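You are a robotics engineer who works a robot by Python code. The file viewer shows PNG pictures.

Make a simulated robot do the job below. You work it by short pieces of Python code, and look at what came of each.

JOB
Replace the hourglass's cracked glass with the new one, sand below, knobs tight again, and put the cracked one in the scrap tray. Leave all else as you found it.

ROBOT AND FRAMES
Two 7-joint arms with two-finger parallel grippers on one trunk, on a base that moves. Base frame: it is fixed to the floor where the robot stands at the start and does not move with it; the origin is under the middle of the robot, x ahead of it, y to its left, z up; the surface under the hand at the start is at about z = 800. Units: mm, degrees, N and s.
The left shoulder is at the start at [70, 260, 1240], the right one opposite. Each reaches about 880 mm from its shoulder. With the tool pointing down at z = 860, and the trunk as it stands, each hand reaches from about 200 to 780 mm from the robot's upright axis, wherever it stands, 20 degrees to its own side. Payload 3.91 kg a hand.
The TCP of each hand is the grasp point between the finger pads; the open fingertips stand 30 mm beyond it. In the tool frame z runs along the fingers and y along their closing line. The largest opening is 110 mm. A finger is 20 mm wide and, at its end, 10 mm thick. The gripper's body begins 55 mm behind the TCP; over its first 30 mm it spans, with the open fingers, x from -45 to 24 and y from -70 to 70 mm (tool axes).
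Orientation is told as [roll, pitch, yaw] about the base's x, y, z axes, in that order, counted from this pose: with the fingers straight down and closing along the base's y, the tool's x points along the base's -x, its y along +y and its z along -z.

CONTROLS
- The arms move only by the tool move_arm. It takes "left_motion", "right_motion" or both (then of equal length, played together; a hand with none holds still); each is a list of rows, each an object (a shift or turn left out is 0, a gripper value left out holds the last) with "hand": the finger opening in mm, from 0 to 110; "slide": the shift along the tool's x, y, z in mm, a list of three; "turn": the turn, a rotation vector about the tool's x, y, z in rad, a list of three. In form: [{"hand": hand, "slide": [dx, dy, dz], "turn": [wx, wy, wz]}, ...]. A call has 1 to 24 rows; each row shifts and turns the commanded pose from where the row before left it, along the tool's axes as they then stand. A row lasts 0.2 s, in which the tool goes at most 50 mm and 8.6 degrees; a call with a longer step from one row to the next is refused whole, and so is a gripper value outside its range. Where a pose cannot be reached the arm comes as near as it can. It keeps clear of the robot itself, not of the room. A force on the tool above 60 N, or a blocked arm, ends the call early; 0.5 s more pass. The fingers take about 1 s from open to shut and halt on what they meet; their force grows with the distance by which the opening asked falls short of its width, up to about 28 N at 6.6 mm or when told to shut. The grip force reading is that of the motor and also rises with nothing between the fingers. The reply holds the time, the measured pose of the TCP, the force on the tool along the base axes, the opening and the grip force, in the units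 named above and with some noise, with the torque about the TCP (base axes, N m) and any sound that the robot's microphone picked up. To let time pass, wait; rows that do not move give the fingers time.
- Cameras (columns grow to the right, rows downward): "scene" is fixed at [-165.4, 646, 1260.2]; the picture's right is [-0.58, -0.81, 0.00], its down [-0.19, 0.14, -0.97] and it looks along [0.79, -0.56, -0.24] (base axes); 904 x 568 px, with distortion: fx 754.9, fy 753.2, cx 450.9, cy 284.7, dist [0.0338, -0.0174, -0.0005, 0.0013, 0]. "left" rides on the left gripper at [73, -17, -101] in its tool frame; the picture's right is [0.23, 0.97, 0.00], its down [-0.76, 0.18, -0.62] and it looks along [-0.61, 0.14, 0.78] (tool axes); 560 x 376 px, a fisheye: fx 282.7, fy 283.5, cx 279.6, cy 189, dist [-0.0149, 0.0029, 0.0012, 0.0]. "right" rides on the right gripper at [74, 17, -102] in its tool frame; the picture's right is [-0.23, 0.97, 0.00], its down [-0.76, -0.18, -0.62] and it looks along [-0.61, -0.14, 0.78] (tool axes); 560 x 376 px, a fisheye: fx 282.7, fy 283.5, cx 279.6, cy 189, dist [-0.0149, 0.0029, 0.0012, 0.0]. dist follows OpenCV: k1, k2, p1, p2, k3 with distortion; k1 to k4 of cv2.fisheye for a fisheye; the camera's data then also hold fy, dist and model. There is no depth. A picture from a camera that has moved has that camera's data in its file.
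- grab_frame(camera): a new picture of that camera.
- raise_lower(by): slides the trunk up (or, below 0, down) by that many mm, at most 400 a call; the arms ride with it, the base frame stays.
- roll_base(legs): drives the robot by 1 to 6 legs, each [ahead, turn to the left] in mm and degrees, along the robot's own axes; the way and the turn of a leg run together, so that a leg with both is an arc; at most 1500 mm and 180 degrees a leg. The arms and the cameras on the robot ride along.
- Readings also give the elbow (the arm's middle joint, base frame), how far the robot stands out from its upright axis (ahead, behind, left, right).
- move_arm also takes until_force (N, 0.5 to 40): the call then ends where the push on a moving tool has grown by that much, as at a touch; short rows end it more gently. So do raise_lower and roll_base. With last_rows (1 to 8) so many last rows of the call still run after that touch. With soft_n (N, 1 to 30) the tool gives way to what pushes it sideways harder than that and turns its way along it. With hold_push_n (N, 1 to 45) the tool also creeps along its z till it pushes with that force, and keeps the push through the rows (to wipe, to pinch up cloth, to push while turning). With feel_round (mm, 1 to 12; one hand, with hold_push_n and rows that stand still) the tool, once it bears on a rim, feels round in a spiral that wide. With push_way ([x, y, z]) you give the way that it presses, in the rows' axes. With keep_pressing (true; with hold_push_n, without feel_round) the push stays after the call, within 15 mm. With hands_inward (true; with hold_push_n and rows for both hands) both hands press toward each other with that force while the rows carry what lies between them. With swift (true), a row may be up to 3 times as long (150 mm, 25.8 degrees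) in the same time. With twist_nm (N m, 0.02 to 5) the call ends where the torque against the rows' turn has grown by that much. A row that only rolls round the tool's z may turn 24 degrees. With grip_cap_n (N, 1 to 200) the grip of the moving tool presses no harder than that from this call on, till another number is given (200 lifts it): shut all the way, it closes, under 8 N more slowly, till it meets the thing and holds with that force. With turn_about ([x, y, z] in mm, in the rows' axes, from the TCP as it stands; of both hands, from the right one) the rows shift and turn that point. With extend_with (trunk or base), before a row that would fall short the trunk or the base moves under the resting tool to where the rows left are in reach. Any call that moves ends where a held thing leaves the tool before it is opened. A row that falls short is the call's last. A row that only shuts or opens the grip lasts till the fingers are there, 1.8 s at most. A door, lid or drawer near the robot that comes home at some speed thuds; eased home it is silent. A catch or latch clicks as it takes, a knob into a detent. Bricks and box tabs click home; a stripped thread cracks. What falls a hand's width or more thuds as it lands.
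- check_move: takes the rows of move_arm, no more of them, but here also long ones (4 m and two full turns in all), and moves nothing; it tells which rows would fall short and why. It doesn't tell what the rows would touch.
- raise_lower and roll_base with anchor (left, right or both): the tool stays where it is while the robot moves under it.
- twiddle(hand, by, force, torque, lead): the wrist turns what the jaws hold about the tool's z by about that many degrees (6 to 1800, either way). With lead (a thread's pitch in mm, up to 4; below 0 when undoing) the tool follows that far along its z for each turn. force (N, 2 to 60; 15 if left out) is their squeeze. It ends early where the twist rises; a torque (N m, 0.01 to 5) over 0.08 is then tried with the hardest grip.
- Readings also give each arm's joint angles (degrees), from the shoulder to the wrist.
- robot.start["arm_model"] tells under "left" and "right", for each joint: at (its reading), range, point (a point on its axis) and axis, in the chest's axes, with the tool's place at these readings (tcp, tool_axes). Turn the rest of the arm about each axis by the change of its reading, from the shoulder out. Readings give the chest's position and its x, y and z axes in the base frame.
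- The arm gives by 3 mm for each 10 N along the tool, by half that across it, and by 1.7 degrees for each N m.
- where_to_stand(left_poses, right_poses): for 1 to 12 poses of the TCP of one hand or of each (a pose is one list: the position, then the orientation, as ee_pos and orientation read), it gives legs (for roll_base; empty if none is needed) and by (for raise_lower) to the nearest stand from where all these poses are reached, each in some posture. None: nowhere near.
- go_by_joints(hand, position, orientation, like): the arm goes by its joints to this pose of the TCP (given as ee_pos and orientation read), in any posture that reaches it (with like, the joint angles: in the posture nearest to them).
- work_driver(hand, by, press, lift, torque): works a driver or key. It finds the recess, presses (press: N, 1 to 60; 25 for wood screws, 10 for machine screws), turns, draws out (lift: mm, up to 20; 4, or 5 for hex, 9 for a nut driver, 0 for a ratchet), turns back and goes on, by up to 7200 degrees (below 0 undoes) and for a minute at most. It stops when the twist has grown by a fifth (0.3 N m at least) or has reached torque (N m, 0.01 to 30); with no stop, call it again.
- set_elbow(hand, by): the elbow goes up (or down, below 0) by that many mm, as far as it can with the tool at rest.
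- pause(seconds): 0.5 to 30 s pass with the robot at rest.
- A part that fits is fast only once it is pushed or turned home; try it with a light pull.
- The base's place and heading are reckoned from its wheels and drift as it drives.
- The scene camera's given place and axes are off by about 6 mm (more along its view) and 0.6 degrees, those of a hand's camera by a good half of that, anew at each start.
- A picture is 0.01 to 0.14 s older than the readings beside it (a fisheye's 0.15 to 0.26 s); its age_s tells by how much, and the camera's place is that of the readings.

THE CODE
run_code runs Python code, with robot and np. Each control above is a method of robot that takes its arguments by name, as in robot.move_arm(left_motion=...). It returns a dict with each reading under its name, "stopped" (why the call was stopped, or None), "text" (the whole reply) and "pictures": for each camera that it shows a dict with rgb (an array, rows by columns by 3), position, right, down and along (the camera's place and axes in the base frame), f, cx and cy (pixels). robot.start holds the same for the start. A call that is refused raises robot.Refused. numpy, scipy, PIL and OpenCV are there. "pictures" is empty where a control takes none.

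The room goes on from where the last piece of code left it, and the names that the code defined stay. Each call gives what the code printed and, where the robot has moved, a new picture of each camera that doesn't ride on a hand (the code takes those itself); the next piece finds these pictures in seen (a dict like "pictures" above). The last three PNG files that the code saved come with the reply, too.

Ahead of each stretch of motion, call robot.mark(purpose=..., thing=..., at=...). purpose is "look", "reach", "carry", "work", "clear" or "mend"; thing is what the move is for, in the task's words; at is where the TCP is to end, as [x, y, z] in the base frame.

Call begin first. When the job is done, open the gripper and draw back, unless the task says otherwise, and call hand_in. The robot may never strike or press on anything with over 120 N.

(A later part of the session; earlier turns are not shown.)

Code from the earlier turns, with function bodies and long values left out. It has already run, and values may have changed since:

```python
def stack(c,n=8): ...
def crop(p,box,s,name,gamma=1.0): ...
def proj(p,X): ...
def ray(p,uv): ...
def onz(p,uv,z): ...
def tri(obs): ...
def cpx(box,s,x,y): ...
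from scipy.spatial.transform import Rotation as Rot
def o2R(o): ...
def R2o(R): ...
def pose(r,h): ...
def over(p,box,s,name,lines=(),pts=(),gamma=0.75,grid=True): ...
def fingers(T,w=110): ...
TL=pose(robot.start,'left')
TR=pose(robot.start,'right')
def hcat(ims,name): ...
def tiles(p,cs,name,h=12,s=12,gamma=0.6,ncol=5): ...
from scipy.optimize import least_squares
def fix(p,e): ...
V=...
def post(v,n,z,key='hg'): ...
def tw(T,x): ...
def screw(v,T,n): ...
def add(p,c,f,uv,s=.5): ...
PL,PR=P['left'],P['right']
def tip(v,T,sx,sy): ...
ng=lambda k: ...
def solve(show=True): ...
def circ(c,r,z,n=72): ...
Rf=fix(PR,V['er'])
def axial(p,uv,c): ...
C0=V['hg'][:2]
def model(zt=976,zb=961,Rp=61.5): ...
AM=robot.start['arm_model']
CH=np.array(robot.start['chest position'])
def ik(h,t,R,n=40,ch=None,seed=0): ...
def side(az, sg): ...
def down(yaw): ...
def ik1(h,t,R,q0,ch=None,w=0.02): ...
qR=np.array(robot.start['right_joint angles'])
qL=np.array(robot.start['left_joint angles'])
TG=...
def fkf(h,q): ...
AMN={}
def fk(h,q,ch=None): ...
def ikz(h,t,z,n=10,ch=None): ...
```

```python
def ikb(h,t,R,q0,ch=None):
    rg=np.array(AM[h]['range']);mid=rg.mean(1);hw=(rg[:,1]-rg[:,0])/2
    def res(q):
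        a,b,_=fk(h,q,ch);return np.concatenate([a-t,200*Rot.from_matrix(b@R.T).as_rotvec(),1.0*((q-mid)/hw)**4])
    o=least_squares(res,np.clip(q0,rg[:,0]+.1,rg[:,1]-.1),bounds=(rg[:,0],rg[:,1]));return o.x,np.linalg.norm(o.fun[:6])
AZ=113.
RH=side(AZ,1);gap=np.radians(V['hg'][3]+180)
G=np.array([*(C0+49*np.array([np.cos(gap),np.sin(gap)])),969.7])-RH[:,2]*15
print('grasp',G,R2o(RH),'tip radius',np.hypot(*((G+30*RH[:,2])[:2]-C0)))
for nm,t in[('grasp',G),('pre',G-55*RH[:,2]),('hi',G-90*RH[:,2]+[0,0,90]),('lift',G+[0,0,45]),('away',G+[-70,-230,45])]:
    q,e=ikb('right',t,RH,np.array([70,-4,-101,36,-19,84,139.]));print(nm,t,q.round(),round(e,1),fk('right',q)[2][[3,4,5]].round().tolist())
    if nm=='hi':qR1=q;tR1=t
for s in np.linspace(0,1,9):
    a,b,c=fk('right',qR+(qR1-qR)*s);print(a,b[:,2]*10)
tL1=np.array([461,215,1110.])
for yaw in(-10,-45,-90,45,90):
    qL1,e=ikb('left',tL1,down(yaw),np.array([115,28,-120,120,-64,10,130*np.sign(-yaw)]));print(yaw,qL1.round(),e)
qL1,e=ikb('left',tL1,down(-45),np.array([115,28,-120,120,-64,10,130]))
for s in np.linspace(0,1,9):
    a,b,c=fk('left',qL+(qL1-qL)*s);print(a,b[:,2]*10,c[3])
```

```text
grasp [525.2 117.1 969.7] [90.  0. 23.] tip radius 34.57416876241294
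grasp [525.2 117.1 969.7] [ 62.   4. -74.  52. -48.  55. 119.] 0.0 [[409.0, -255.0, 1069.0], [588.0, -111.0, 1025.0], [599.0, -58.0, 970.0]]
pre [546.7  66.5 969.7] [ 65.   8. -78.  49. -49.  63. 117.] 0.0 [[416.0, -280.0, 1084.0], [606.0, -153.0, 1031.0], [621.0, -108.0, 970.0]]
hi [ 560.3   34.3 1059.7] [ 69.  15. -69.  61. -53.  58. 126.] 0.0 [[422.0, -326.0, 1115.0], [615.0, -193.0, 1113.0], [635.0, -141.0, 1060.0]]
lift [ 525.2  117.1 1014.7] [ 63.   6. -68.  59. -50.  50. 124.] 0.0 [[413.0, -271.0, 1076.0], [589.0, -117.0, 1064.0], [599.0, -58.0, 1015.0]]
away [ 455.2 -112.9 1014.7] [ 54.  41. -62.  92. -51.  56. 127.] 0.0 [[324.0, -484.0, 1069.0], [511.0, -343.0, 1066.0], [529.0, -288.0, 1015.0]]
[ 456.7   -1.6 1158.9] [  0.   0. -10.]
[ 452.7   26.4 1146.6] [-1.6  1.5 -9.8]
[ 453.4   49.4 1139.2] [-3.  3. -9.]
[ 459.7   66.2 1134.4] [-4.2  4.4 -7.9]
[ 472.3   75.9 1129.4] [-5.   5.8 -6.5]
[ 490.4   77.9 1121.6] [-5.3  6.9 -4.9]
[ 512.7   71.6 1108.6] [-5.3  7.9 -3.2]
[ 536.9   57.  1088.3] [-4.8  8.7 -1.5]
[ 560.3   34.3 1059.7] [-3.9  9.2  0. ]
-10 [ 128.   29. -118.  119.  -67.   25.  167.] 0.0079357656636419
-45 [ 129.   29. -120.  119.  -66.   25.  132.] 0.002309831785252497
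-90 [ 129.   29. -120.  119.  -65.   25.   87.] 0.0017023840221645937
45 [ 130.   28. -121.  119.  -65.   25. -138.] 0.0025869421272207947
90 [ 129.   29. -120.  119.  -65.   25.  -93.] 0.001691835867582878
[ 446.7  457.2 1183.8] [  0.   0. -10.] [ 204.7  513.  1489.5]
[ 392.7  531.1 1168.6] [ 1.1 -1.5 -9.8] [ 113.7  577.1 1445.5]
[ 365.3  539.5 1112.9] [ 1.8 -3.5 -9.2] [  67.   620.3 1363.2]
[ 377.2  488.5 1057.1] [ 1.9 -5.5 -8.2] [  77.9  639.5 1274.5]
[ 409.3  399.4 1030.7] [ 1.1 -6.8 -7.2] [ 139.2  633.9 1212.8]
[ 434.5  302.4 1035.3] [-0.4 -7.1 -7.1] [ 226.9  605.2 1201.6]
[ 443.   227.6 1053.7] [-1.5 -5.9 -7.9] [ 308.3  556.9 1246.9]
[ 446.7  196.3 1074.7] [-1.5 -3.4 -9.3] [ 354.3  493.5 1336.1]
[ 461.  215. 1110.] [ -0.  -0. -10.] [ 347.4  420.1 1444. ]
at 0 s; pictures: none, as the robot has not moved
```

```python
LAST={'r':robot.start};LOG=[]
def show(r,hs=('left','right')):
    LAST['r']=r;LOG.append({k:v for k,v in r.items() if k!='pictures'})
    print('t',r.get('time'),'stopped',r['stopped'])
    for h in hs: print(' ',h,r[h+'_ee_pos'],r[h+'_orientation'],'F',r[h+'_ft_force'],'T',r[h+'_wrist_torque'],'w',r[h+'_width'],'g',r[h+'_gripper_force'],'q',np.round(r[h+'_joint angles']).astype(int).tolist())
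    known=('time','left_','right_','trunk','robot x','stands','chest','at ')
    for l in r['text'].split('\n'):
        if not l.startswith(known): print('  *',l)
    return r
def cur(h): return pose(LAST['r'],h)
def mkrows(T0,wps,step=40,ang=8.0):
    """wps: list of (pos,R or None,hand or None[,step]); straight segments"""
    t,R=T0;out=[]
    for w in wps:
        t1=np.array(w[0],float);R1=R if w[1] is None else w[1];st=w[3] if len(w)>3 else step
        rv=Rot.from_matrix(R.T@R1).as_rotvec()
        n=max(1,int(np.ceil(max(np.linalg.norm(t1-t)/st,np.degrees(np.linalg.norm(rv))/ang)-1e-6)))
        d=(t1-t)/n
        for i in range(n):
            row={'slide':(R.T@d).tolist(),'turn':(rv/n).tolist()}
            if w[2] is not None: row['hand']=float(w[2])
            out.append(row);R=R@Rot.from_rotvec(rv/n).as_matrix()
        t=t1
    return out
def go(h,wps,step=40,ang=8.0,still=0,**kw):
    rows=mkrows(cur(h),wps,step,ang)+[{}]*0+[{'slide':[0,0,0]}]*still
    return show(robot.move_arm(**{h+'_motion':rows},**kw))
pre=G-52*RH[:,2]
robot.mark(purpose='reach',thing="hourglass's top plate",at=G.tolist())
r=show(robot.go_by_joints(hand='right',position=tR1.tolist(),orientation=R2o(RH).tolist(),like=qR1.tolist()))
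print(r['text'])
if r['stopped'] is None and np.linalg.norm(cur('right')[0]-tR1)<6:
    r=go('right',[(pre+[4,-10,25],RH,38),(pre,RH,38,20)])
R1=stack('right',4);TR1=cur('right')
crop(R1,(0,0,560,376),2.5,'a.png',0.7)
```

```text
t 5.9 stopped None
  left [447.5, 455.9, 1184.0] [0.1, 0.0, 0.0] F [0.2, 0.1, 0.5] T [-0.04, 0.0, 0.01] w 109.7 g 0.1 q [-23, 136, 22, 107, -67, 37, 134]
  right [560.4, 34.4, 1060.5] [90.1, 0.2, 22.9] F [-0.2, 0.6, 0.7] T [-0.01, 0.02, 0.02] w 110.1 g 0.0 q [69, 14, -69, 61, -52, 58, 126]
time: 5.9
left_ee_pos: [447.5, 455.9, 1184.0]
left_orientation: [0.1, 0.0, 0.0]
left_ft_force: [0.2, 0.1, 0.5]
left_wrist_torque: [-0.04, 0.0, 0.01]
left_width: 109.7
left_gripper_force: 0.1
left_joint angles: [-22.6, 136.5, 21.9, 107.4, -66.8, 37.2, 133.8]
left_elbow: [205.8, 510.4, 1489.6]
right_ee_pos: [560.4, 34.4, 1060.5]
right_orientation: [90.1, 0.2, 22.9]
right_ft_force: [-0.2, 0.6, 0.7]
right_wrist_torque: [-0.01, 0.02, 0.02]
right_width: 110.1
right_gripper_force: 0.0
right_joint angles: [68.8, 14.5, -68.9, 60.6, -52.5, 58.2, 126.1]
right_elbow: [419.4, -324.4, 1115.7]
trunk travel left (down, up): [-750.0, 190.0]
robot x, y, heading: [1.5, 0.5, -0.0]
stands out: [699.0, 284.0, 595.0, 409.0]
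chest position: [0.1, 1.4, 1239.3]
chest axes: [[1.0, 0.0, -0.0002], [0.0, 1.0, -0.0001], [0.0002, 0.0001, 1.0]]
t 7.1 stopped None
  left [447.6, 455.8, 1184.0] [0.1, 0.0, 0.0] F [0.0, -0.8, -0.4] T [0.03, 0.0, -0.04] w 109.7 g 0.1 q [-23, 137, 22, 108, -67, 37, 134]
  right [547.4, 68.6, 968.1] [90.1, 0.0, 22.9] F [-0.3, -0.6, 0.5] T [-0.01, -0.01, -0.01] w 38.8 g 0.0 q [65, 7, -79, 49, -47, 63, 118]
  * right joints allow a turn about the tool's z of: [90.0, -360.0]
at 7 s; pictures: scene, a.png
```

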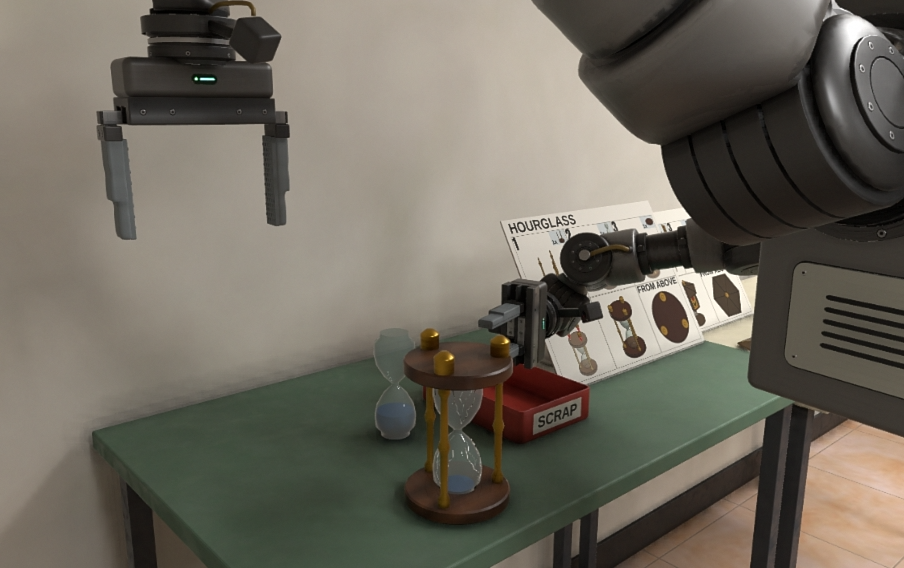

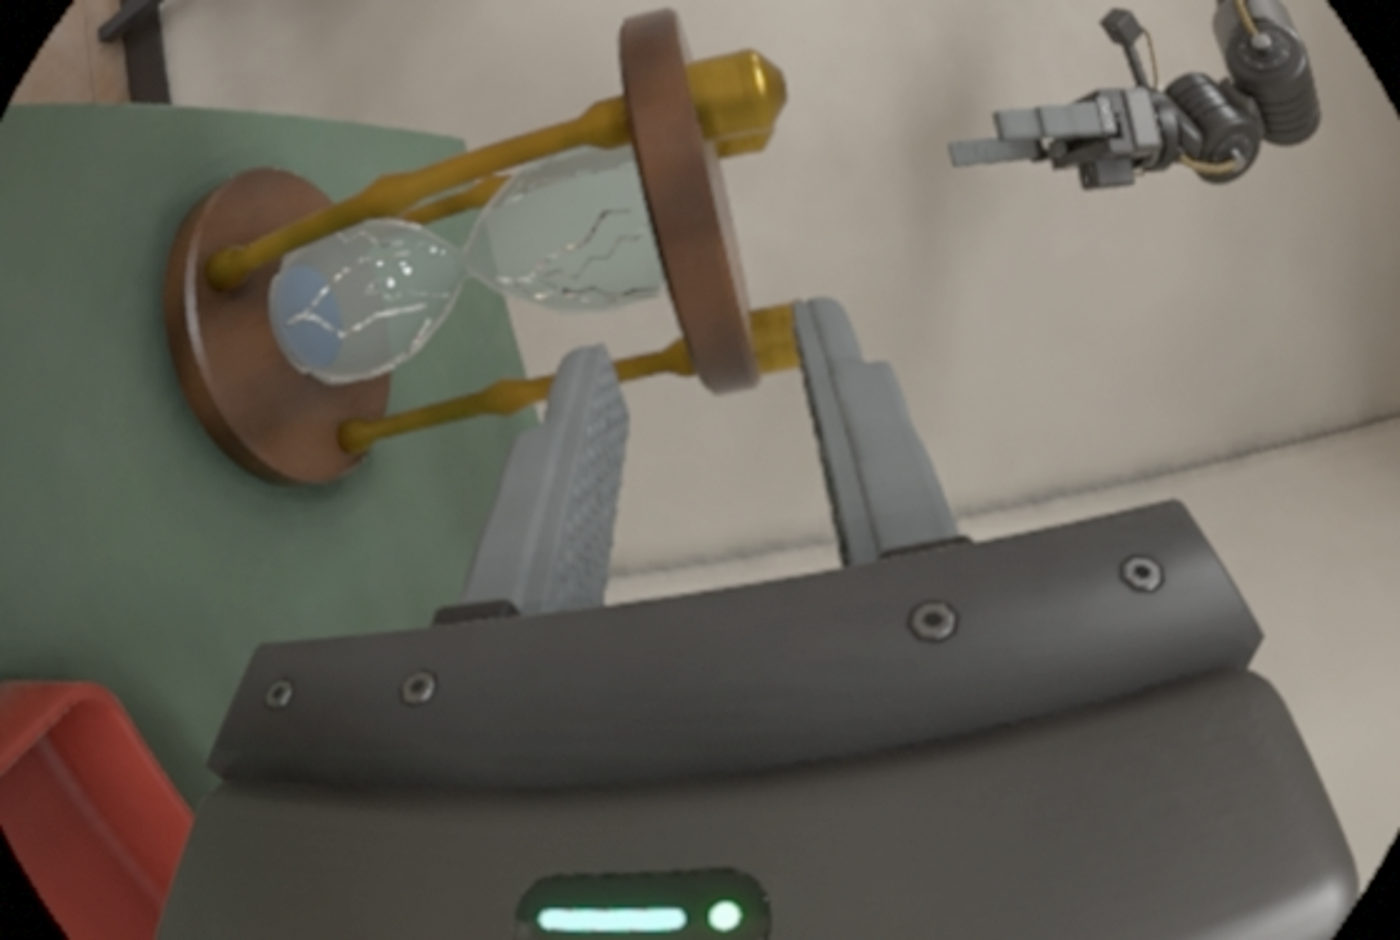

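```python
CAMT={}
for h,p,T in[('left',PL,TL),('right',PR,TR)]:
    C=np.stack([p['right'],p['down'],p['along']],1);CAMT[h]=(T[1].T@(p['position']-T[0]),T[1].T@C);print(h,CAMT[h][0])
def tcp_of(p,h):
    C=np.stack([p['right'],p['down'],p['along']],1);R=C@CAMT[h][1].T;u,_,vt=np.linalg.svd(R);R=u@vt
    return p['position']-R@CAMT[h][0],R
T=tcp_of(R1,'right');print(T[0],R2o(T[1]),pre)
def model(zt=977,zb=962,Rp=61):
    C0=V['hg'][:2]
    L=[circ(C0,Rp,zt),circ(C0,Rp,zb),circ(C0,Rp,818),circ(C0,Rp,804)]
    for n in 'ABC':
        c=post(V,n,0);L+=[circ(c,11,zt),circ(c,11,992),np.array([post(V,n,z) for z in np.linspace(818,1001.5,12)])]
    return L
R1f=fix(R1,V['er'])
over(R1f,(200,0,360,190),7,'a.png',model()+fingers(T,38.8))
over(R1f,(60,40,240,210),7,'b.png',model()+fingers(T,38.8),[post(V,n,V['hz'][k]) for n in 'ABC' for k in(0,1)])
over(R1f,(360,0,540,90),7,'c.png',fingers(TL))
```

```text
left [  74.1  -17.1 -101.3]
right [  73.4   15.9 -100.7]
[547.1  67.4 969.9] [90.2 -0.1 23.1] [545.5  69.3 969.7]
at 7 s; pictures: a.png, b.png, c.png
```

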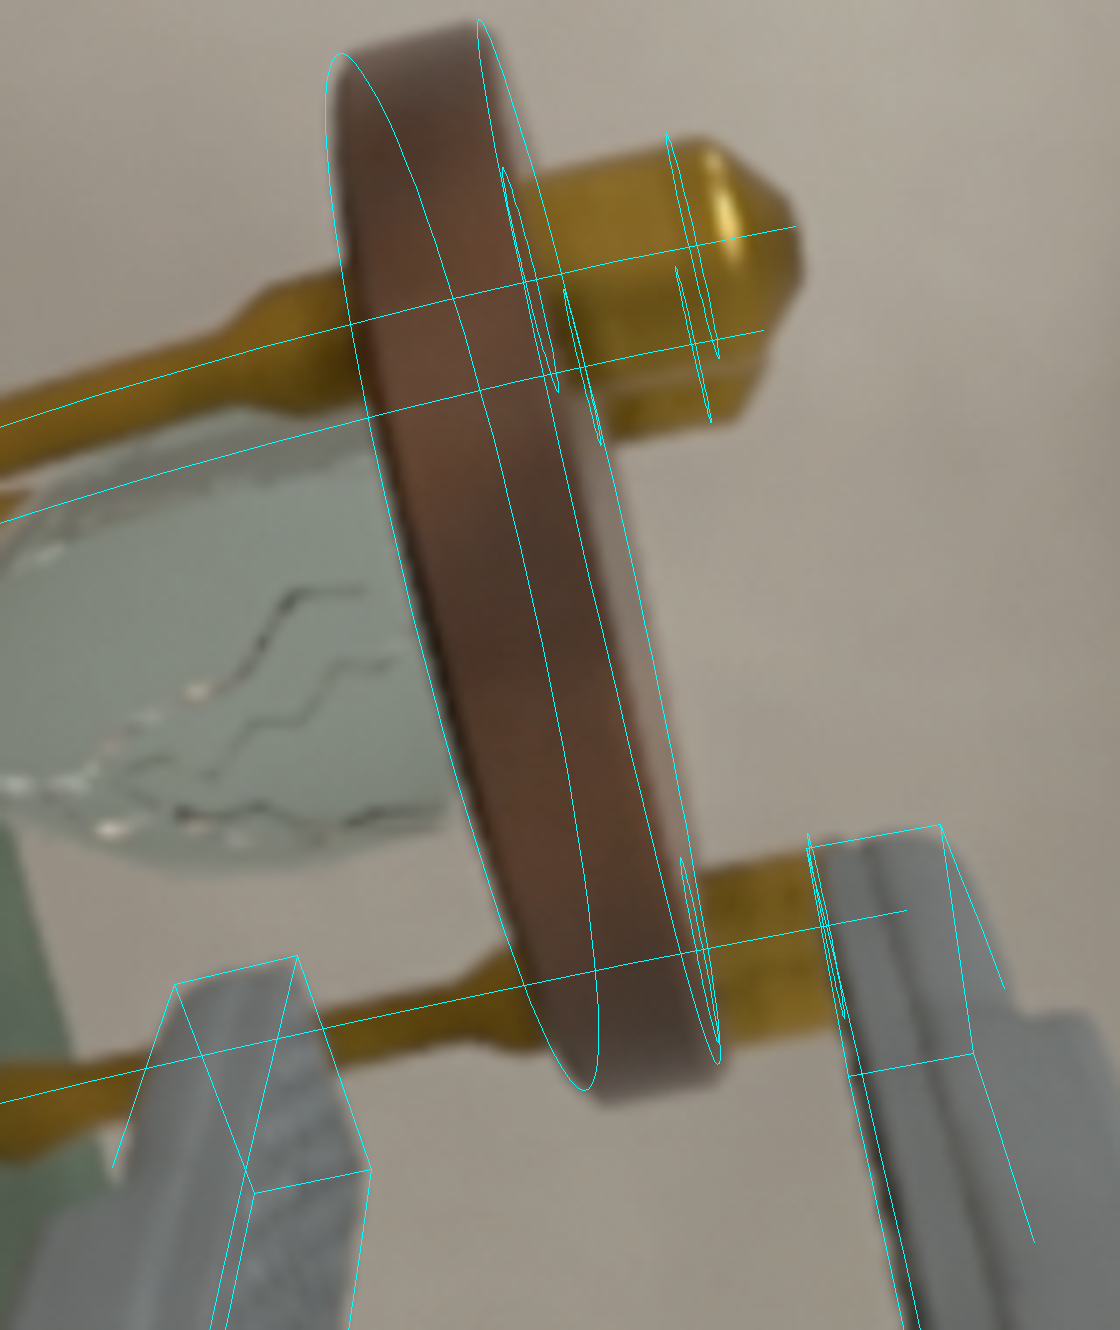

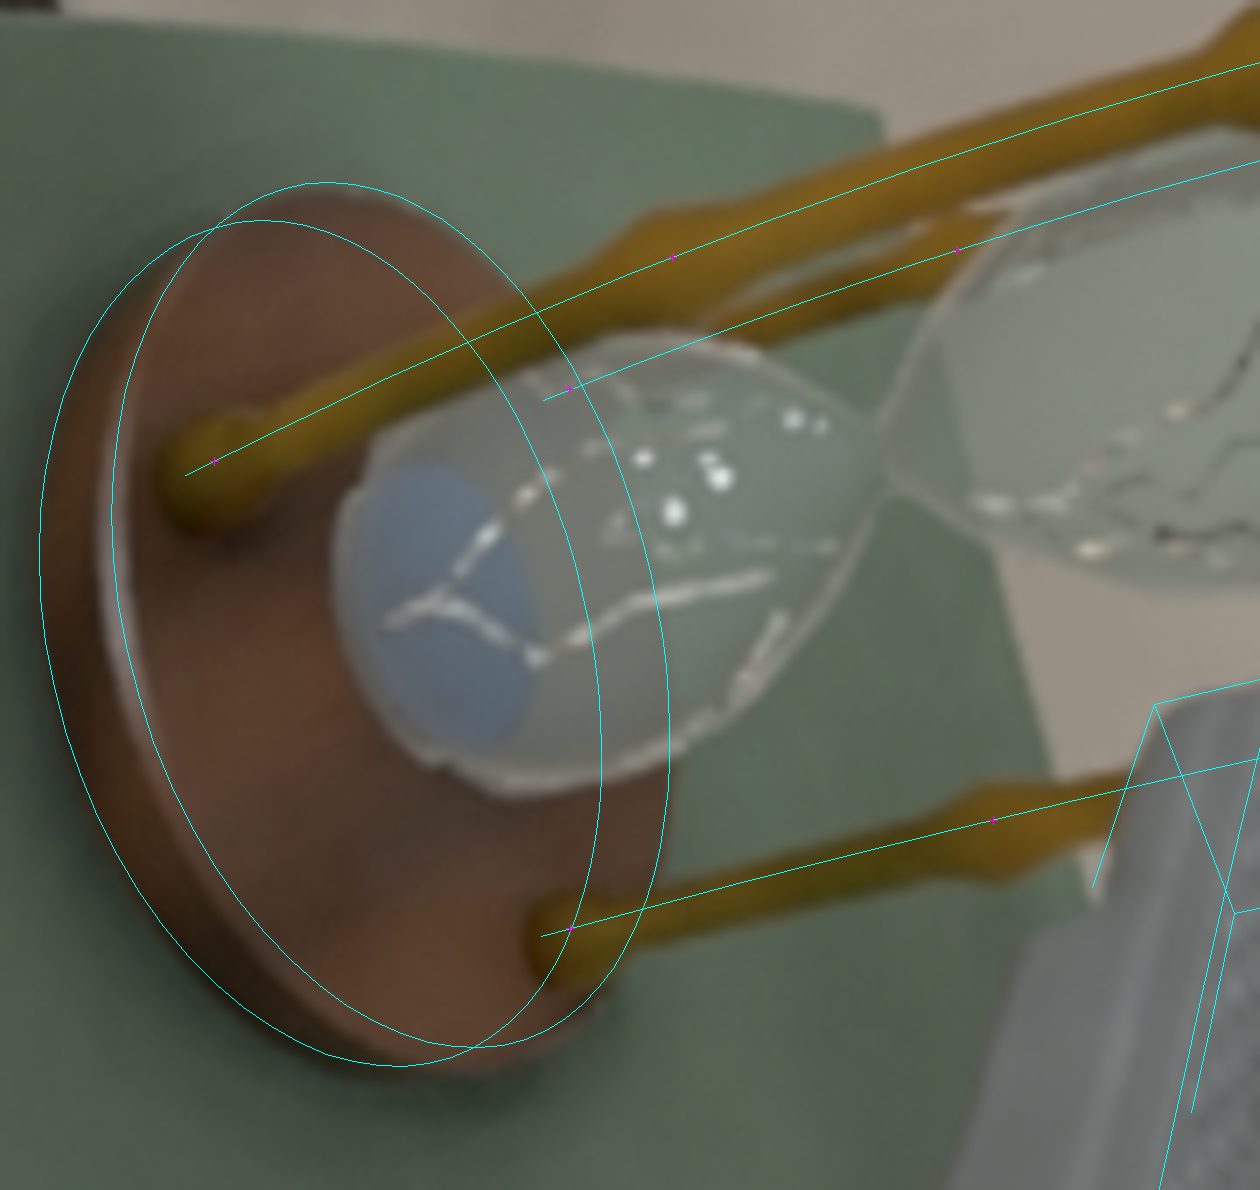

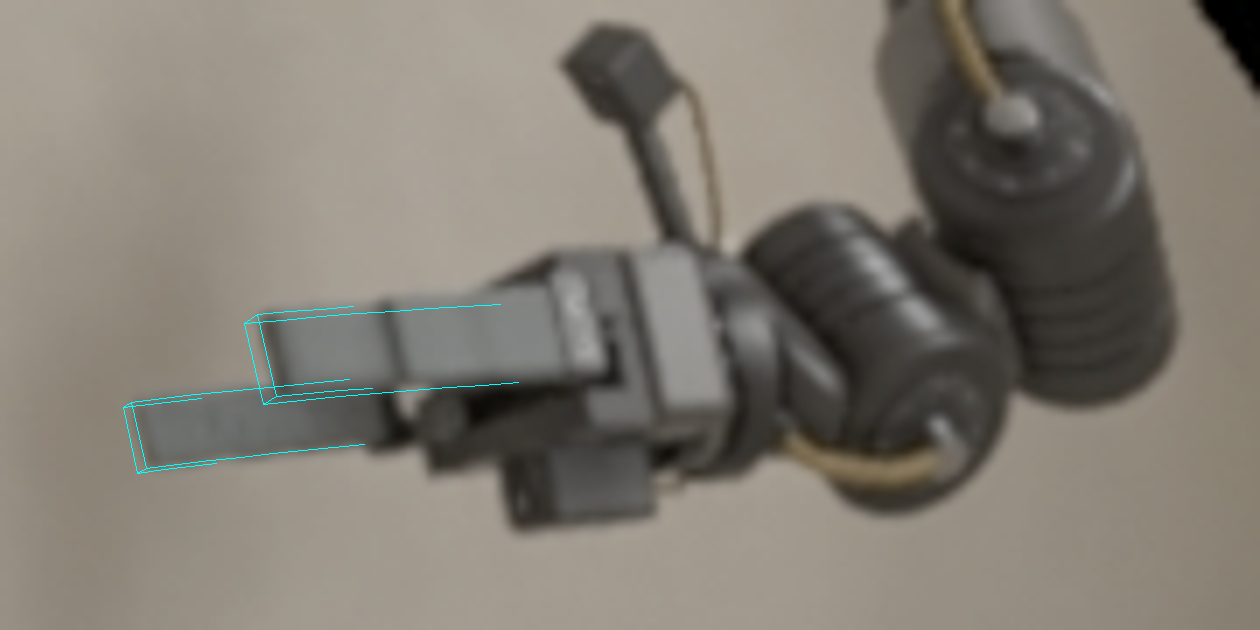

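```python
r=show(robot.pause(seconds=0.5))
R1=stack('right',4);T=tcp_of(R1,'right');print(T[0],R2o(T[1]))
p=robot.grab_frame(camera='left')['pictures']['left'];T=tcp_of(p,'left');print(T[0],R2o(T[1]))
for h,p in[('left',p),('right',R1)]:
    T=cur(h);print(h,T[1].T@(p['position']-T[0]),fk(h,r[h+'_joint angles'],np.array(r['chest position']))[0])
```

```text
t 7.6 stopped None
  left [447.5, 455.8, 1184.0] [0.1, 0.0, 0.0] F [0.0, 0.6, -0.6] T [-0.01, 0.01, 0.01] w 109.7 g 0.0 q [-23, 137, 22, 108, -67, 37, 134]
  right [546.2, 69.7, 967.2] [90.1, 0.0, 22.9] F [-0.1, -0.1, 0.1] T [-0.02, 0.0, -0.01] w 38.8 g 0.1 q [65, 7, -79, 49, -48, 63, 118]
[545.5  68.5 968.7] [90.1 -0.  22.9]
[ 447.6  455.8 1184.1] [0.1 0.  0. ]
left [  74.   -17.1 -101.4] [ 446.6  456.6 1183.6]
right [  74.5   17.4 -101.5] [546.1  70.  966.6]
at 8 s; pictures: scene
```

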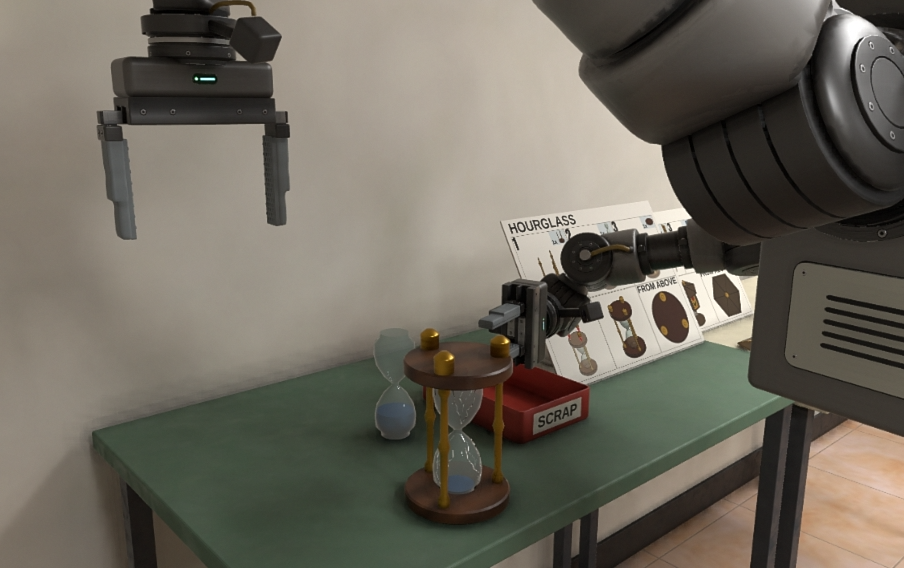

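```python
Gt=np.array([G[0]+2.0,G[1]+1.0,967.6])
robot.mark(purpose='reach',thing="hourglass's top plate",at=Gt.tolist())
rows=mkrows(cur('right'),[(Gt-8*RH[:,2],RH,30,15),(Gt,RH,30,4)])+[{'slide':[0,0,0]}]*2
r=show(robot.move_arm(right_motion=rows),['right'])
R2=stack('right',4);T=tcp_of(R2,'right');print(T[0])
over(fix(R2,V['er']),(200,0,420,260),5,'a.png',model(976.6,962.6)+fingers(T,r['right_width']))
```

```text
t 9.2 stopped None
  right [525.6, 118.2, 967.8] [89.7, -0.3, 23.1] F [-0.9, 0.0, 0.5] T [-0.04, 0.0, 0.02] w 30.2 g 0.1 q [62, 3, -75, 51, -47, 56, 119]
  * right joints allow a turn about the tool's z of: [90.0, -360.0]
[524.7 116.9 969.9]
at 9 s; pictures: scene, a.png
```

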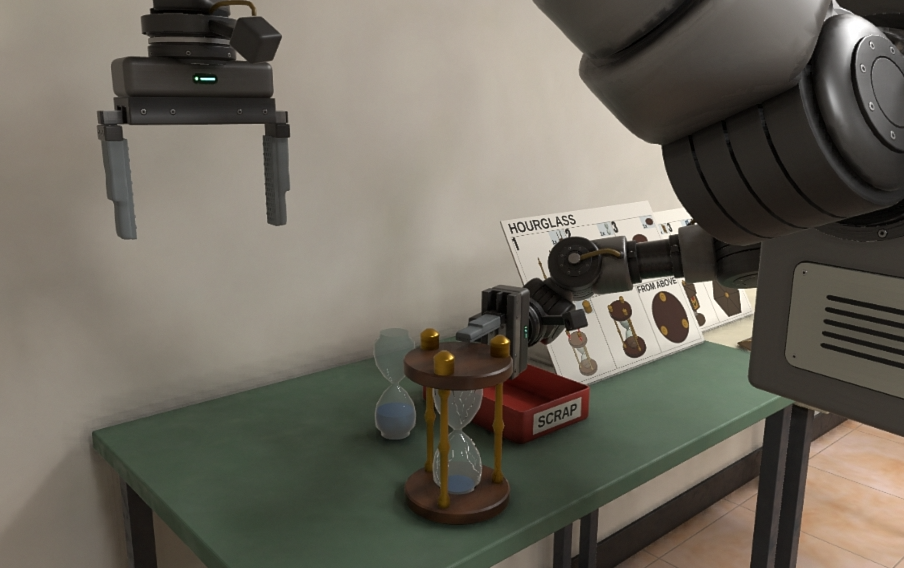

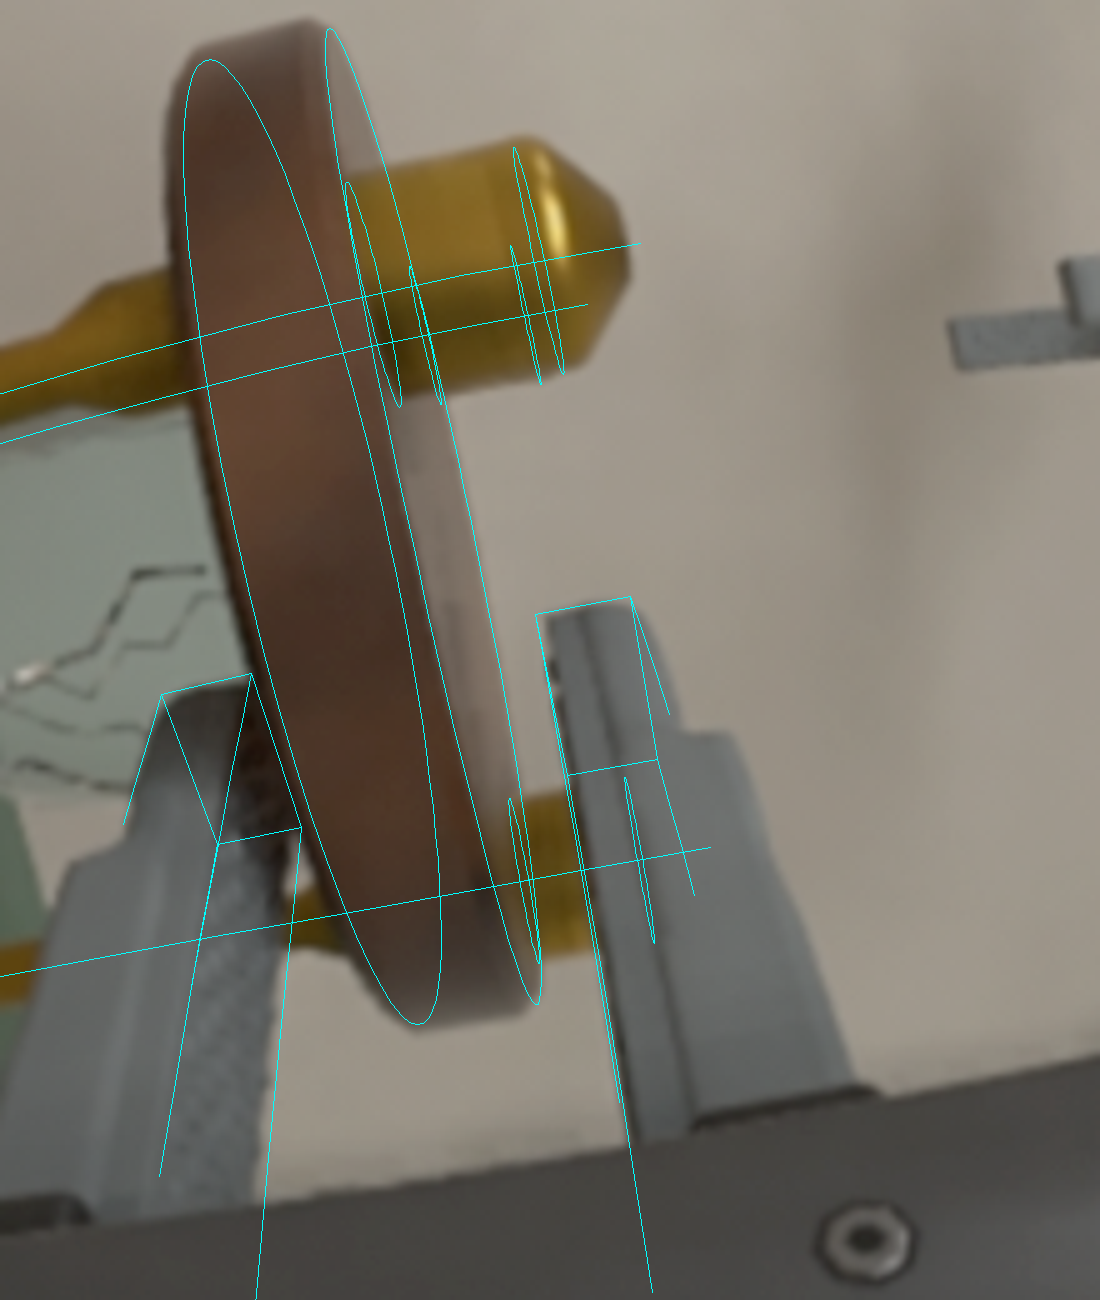

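```python
r=show(robot.move_arm(right_motion=[{'slide':[0,-0.8,0],'hand':21},{'slide':[0,0,0]},{'hand':0},{'slide':[0,0,0]},{'slide':[0,0,0]},{'slide':[0,0,0]}]),['right'])
R3=stack('right',4);T=tcp_of(R3,'right');print(T[0],R2o(T[1]))
over(fix(R3,V['er']),(200,0,420,260),5,'a.png',model(976.6,962.6)+fingers(T,r['right_width']))
S3=stack('scene',4)
over(fix(S3,V['es']),(380,280,560,535),5,'b.png',model(976.6,962.6)+fingers(T,r['right_width']))
```

```text
t 11.2 stopped None
  right [526.3, 116.7, 968.0] [89.7, -0.2, 23.1] F [-0.2, -1.3, 0.6] T [0.0, 0.05, 0.02] w 15.4 g 28.2 q [62, 3, -75, 50, -47, 56, 119]
  * right joints allow a turn about the tool's z of: [90.0, -360.0]
[525.  117.  969.4] [89.7 -0.2 23.1]
at 11 s; pictures: scene, a.png, b.png
```

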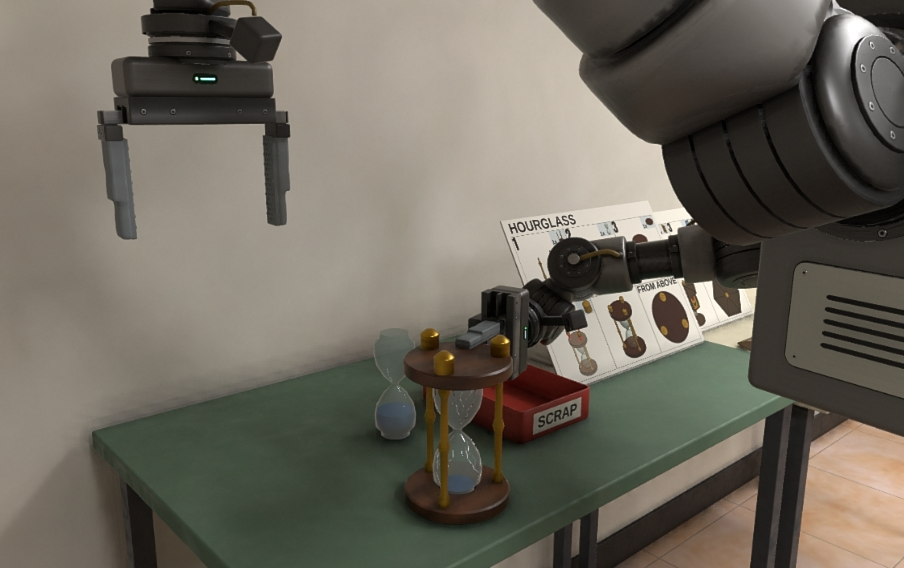

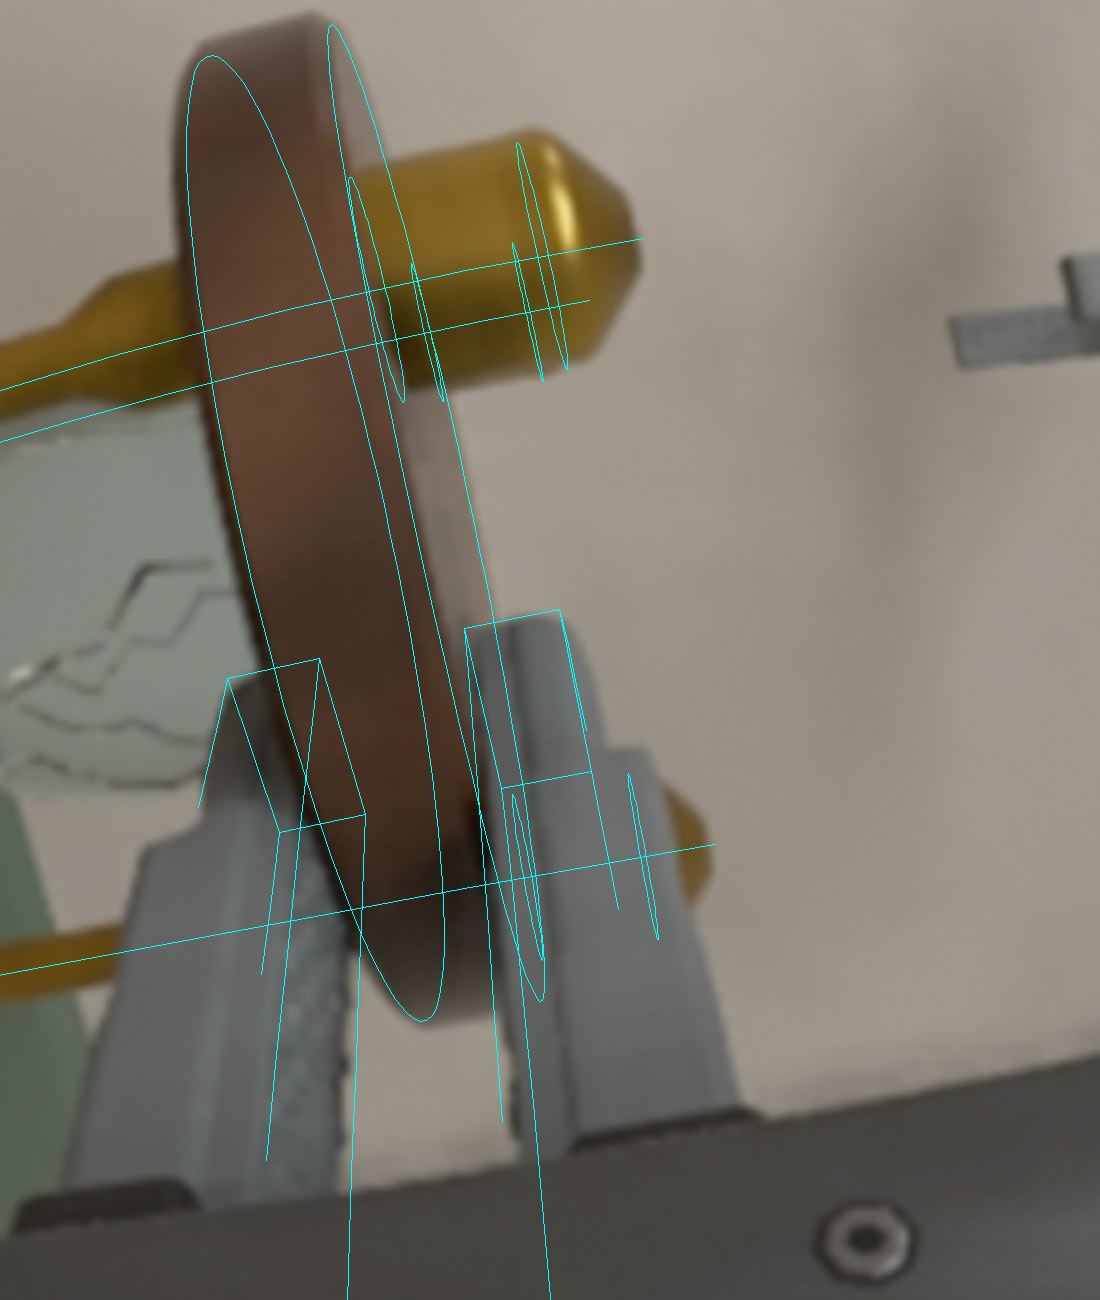

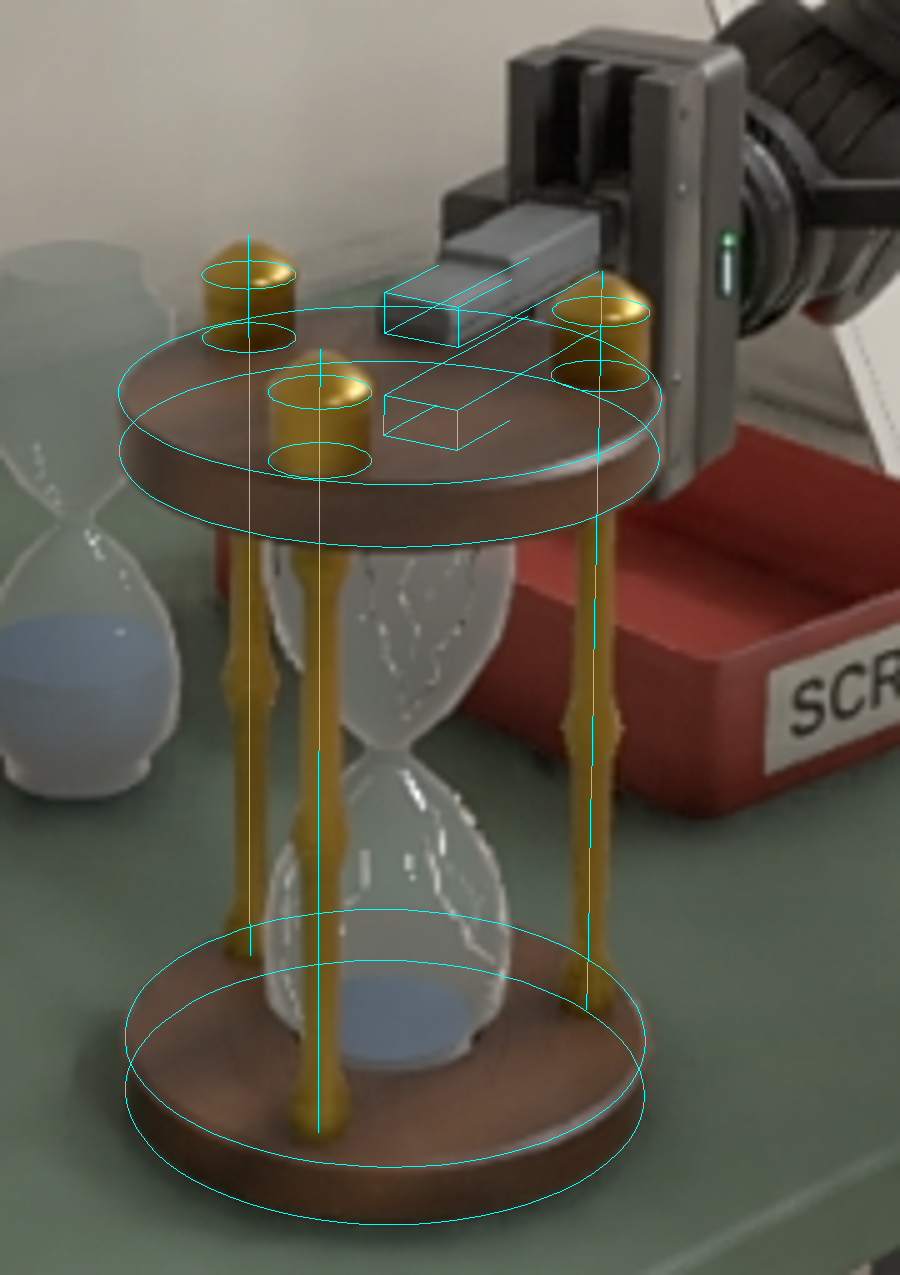

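```python
HOLD=dict(r=r,pic=R3,scene=S3)
kB=post(V,'B',0);tL1=np.array([462,190,1135.])
qL1,e=ikb('left',tL1,down(180),np.array([125,25,-120,119,-64,25,0]));print(qL1.round(),e)
robot.mark(purpose='reach',thing='knob',at=[kB[0],kB[1],1009.5])
r=show(robot.go_by_joints(hand='left',position=tL1.tolist(),orientation=[0,0,180],like=qL1.tolist()))
if r['stopped'] is None and np.linalg.norm(cur('left')[0]-tL1)<6:
    r=go('left',[([kB[0],kB[1]+12,1075],down(180),36,30),([kB[0],kB[1],1045],down(180),36,16)],still=3)
def look(n=3): return stack('left',n),stack('right',n),stack('scene',n)
L4,R4,S4=look()
T=tcp_of(L4,'left');print(T[0],R2o(T[1]))
M=lambda T,w:model(976.6,961.6)+fingers(T,w)
over(fix(L4,V['el']),(130,0,430,260),4.5,'a.png',M(T,r['left_width']))
over(fix(R4,V['er']),(240,0,520,200),4.5,'b.png',M(T,r['left_width']))
over(fix(S4,V['es']),(390,260,560,400),7,'c.png',M(T,r['left_width']))
```

```text
[ 132.   25. -119.  117.  -65.   29.   -1.] 0.0016621350339445942
t 17.0 stopped None
  left [461.9, 190.2, 1135.2] [-0.1, -0.2, 180.0] F [1.1, 0.0, 0.5] T [-0.01, 0.03, 0.01] w 109.7 g 0.0 q [131, 26, -118, 117, -65, 29, -2]
  right [526.3, 116.7, 968.1] [89.9, -0.1, 23.1] F [0.5, 0.1, 0.1] T [0.02, 0.14, 0.03] w 15.4 g 28.0 q [63, 4, -76, 51, -45, 57, 121]
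t 18.8 stopped None
  left [470.2, 124.5, 1045.6] [0.4, 0.2, 180.1] F [0.3, 0.0, 0.1] T [-0.03, 0.0, 0.0] w 36.1 g 0.0 q [119, 16, -119, 114, -60, 17, 6]
  right [526.4, 116.6, 968.0] [89.9, -0.1, 23.1] F [0.2, -1.1, 0.0] T [-0.08, 0.07, 0.05] w 15.4 g 27.7 q [63, 4, -76, 51, -45, 57, 121]
  * left joints allow a turn about the tool's z of: [180.0, -170.0]
[ 469.2  124.8 1045.2] [  0.3   0.2 179.9]
at 19 s; pictures: scene, a.png, b.png, c.png
```

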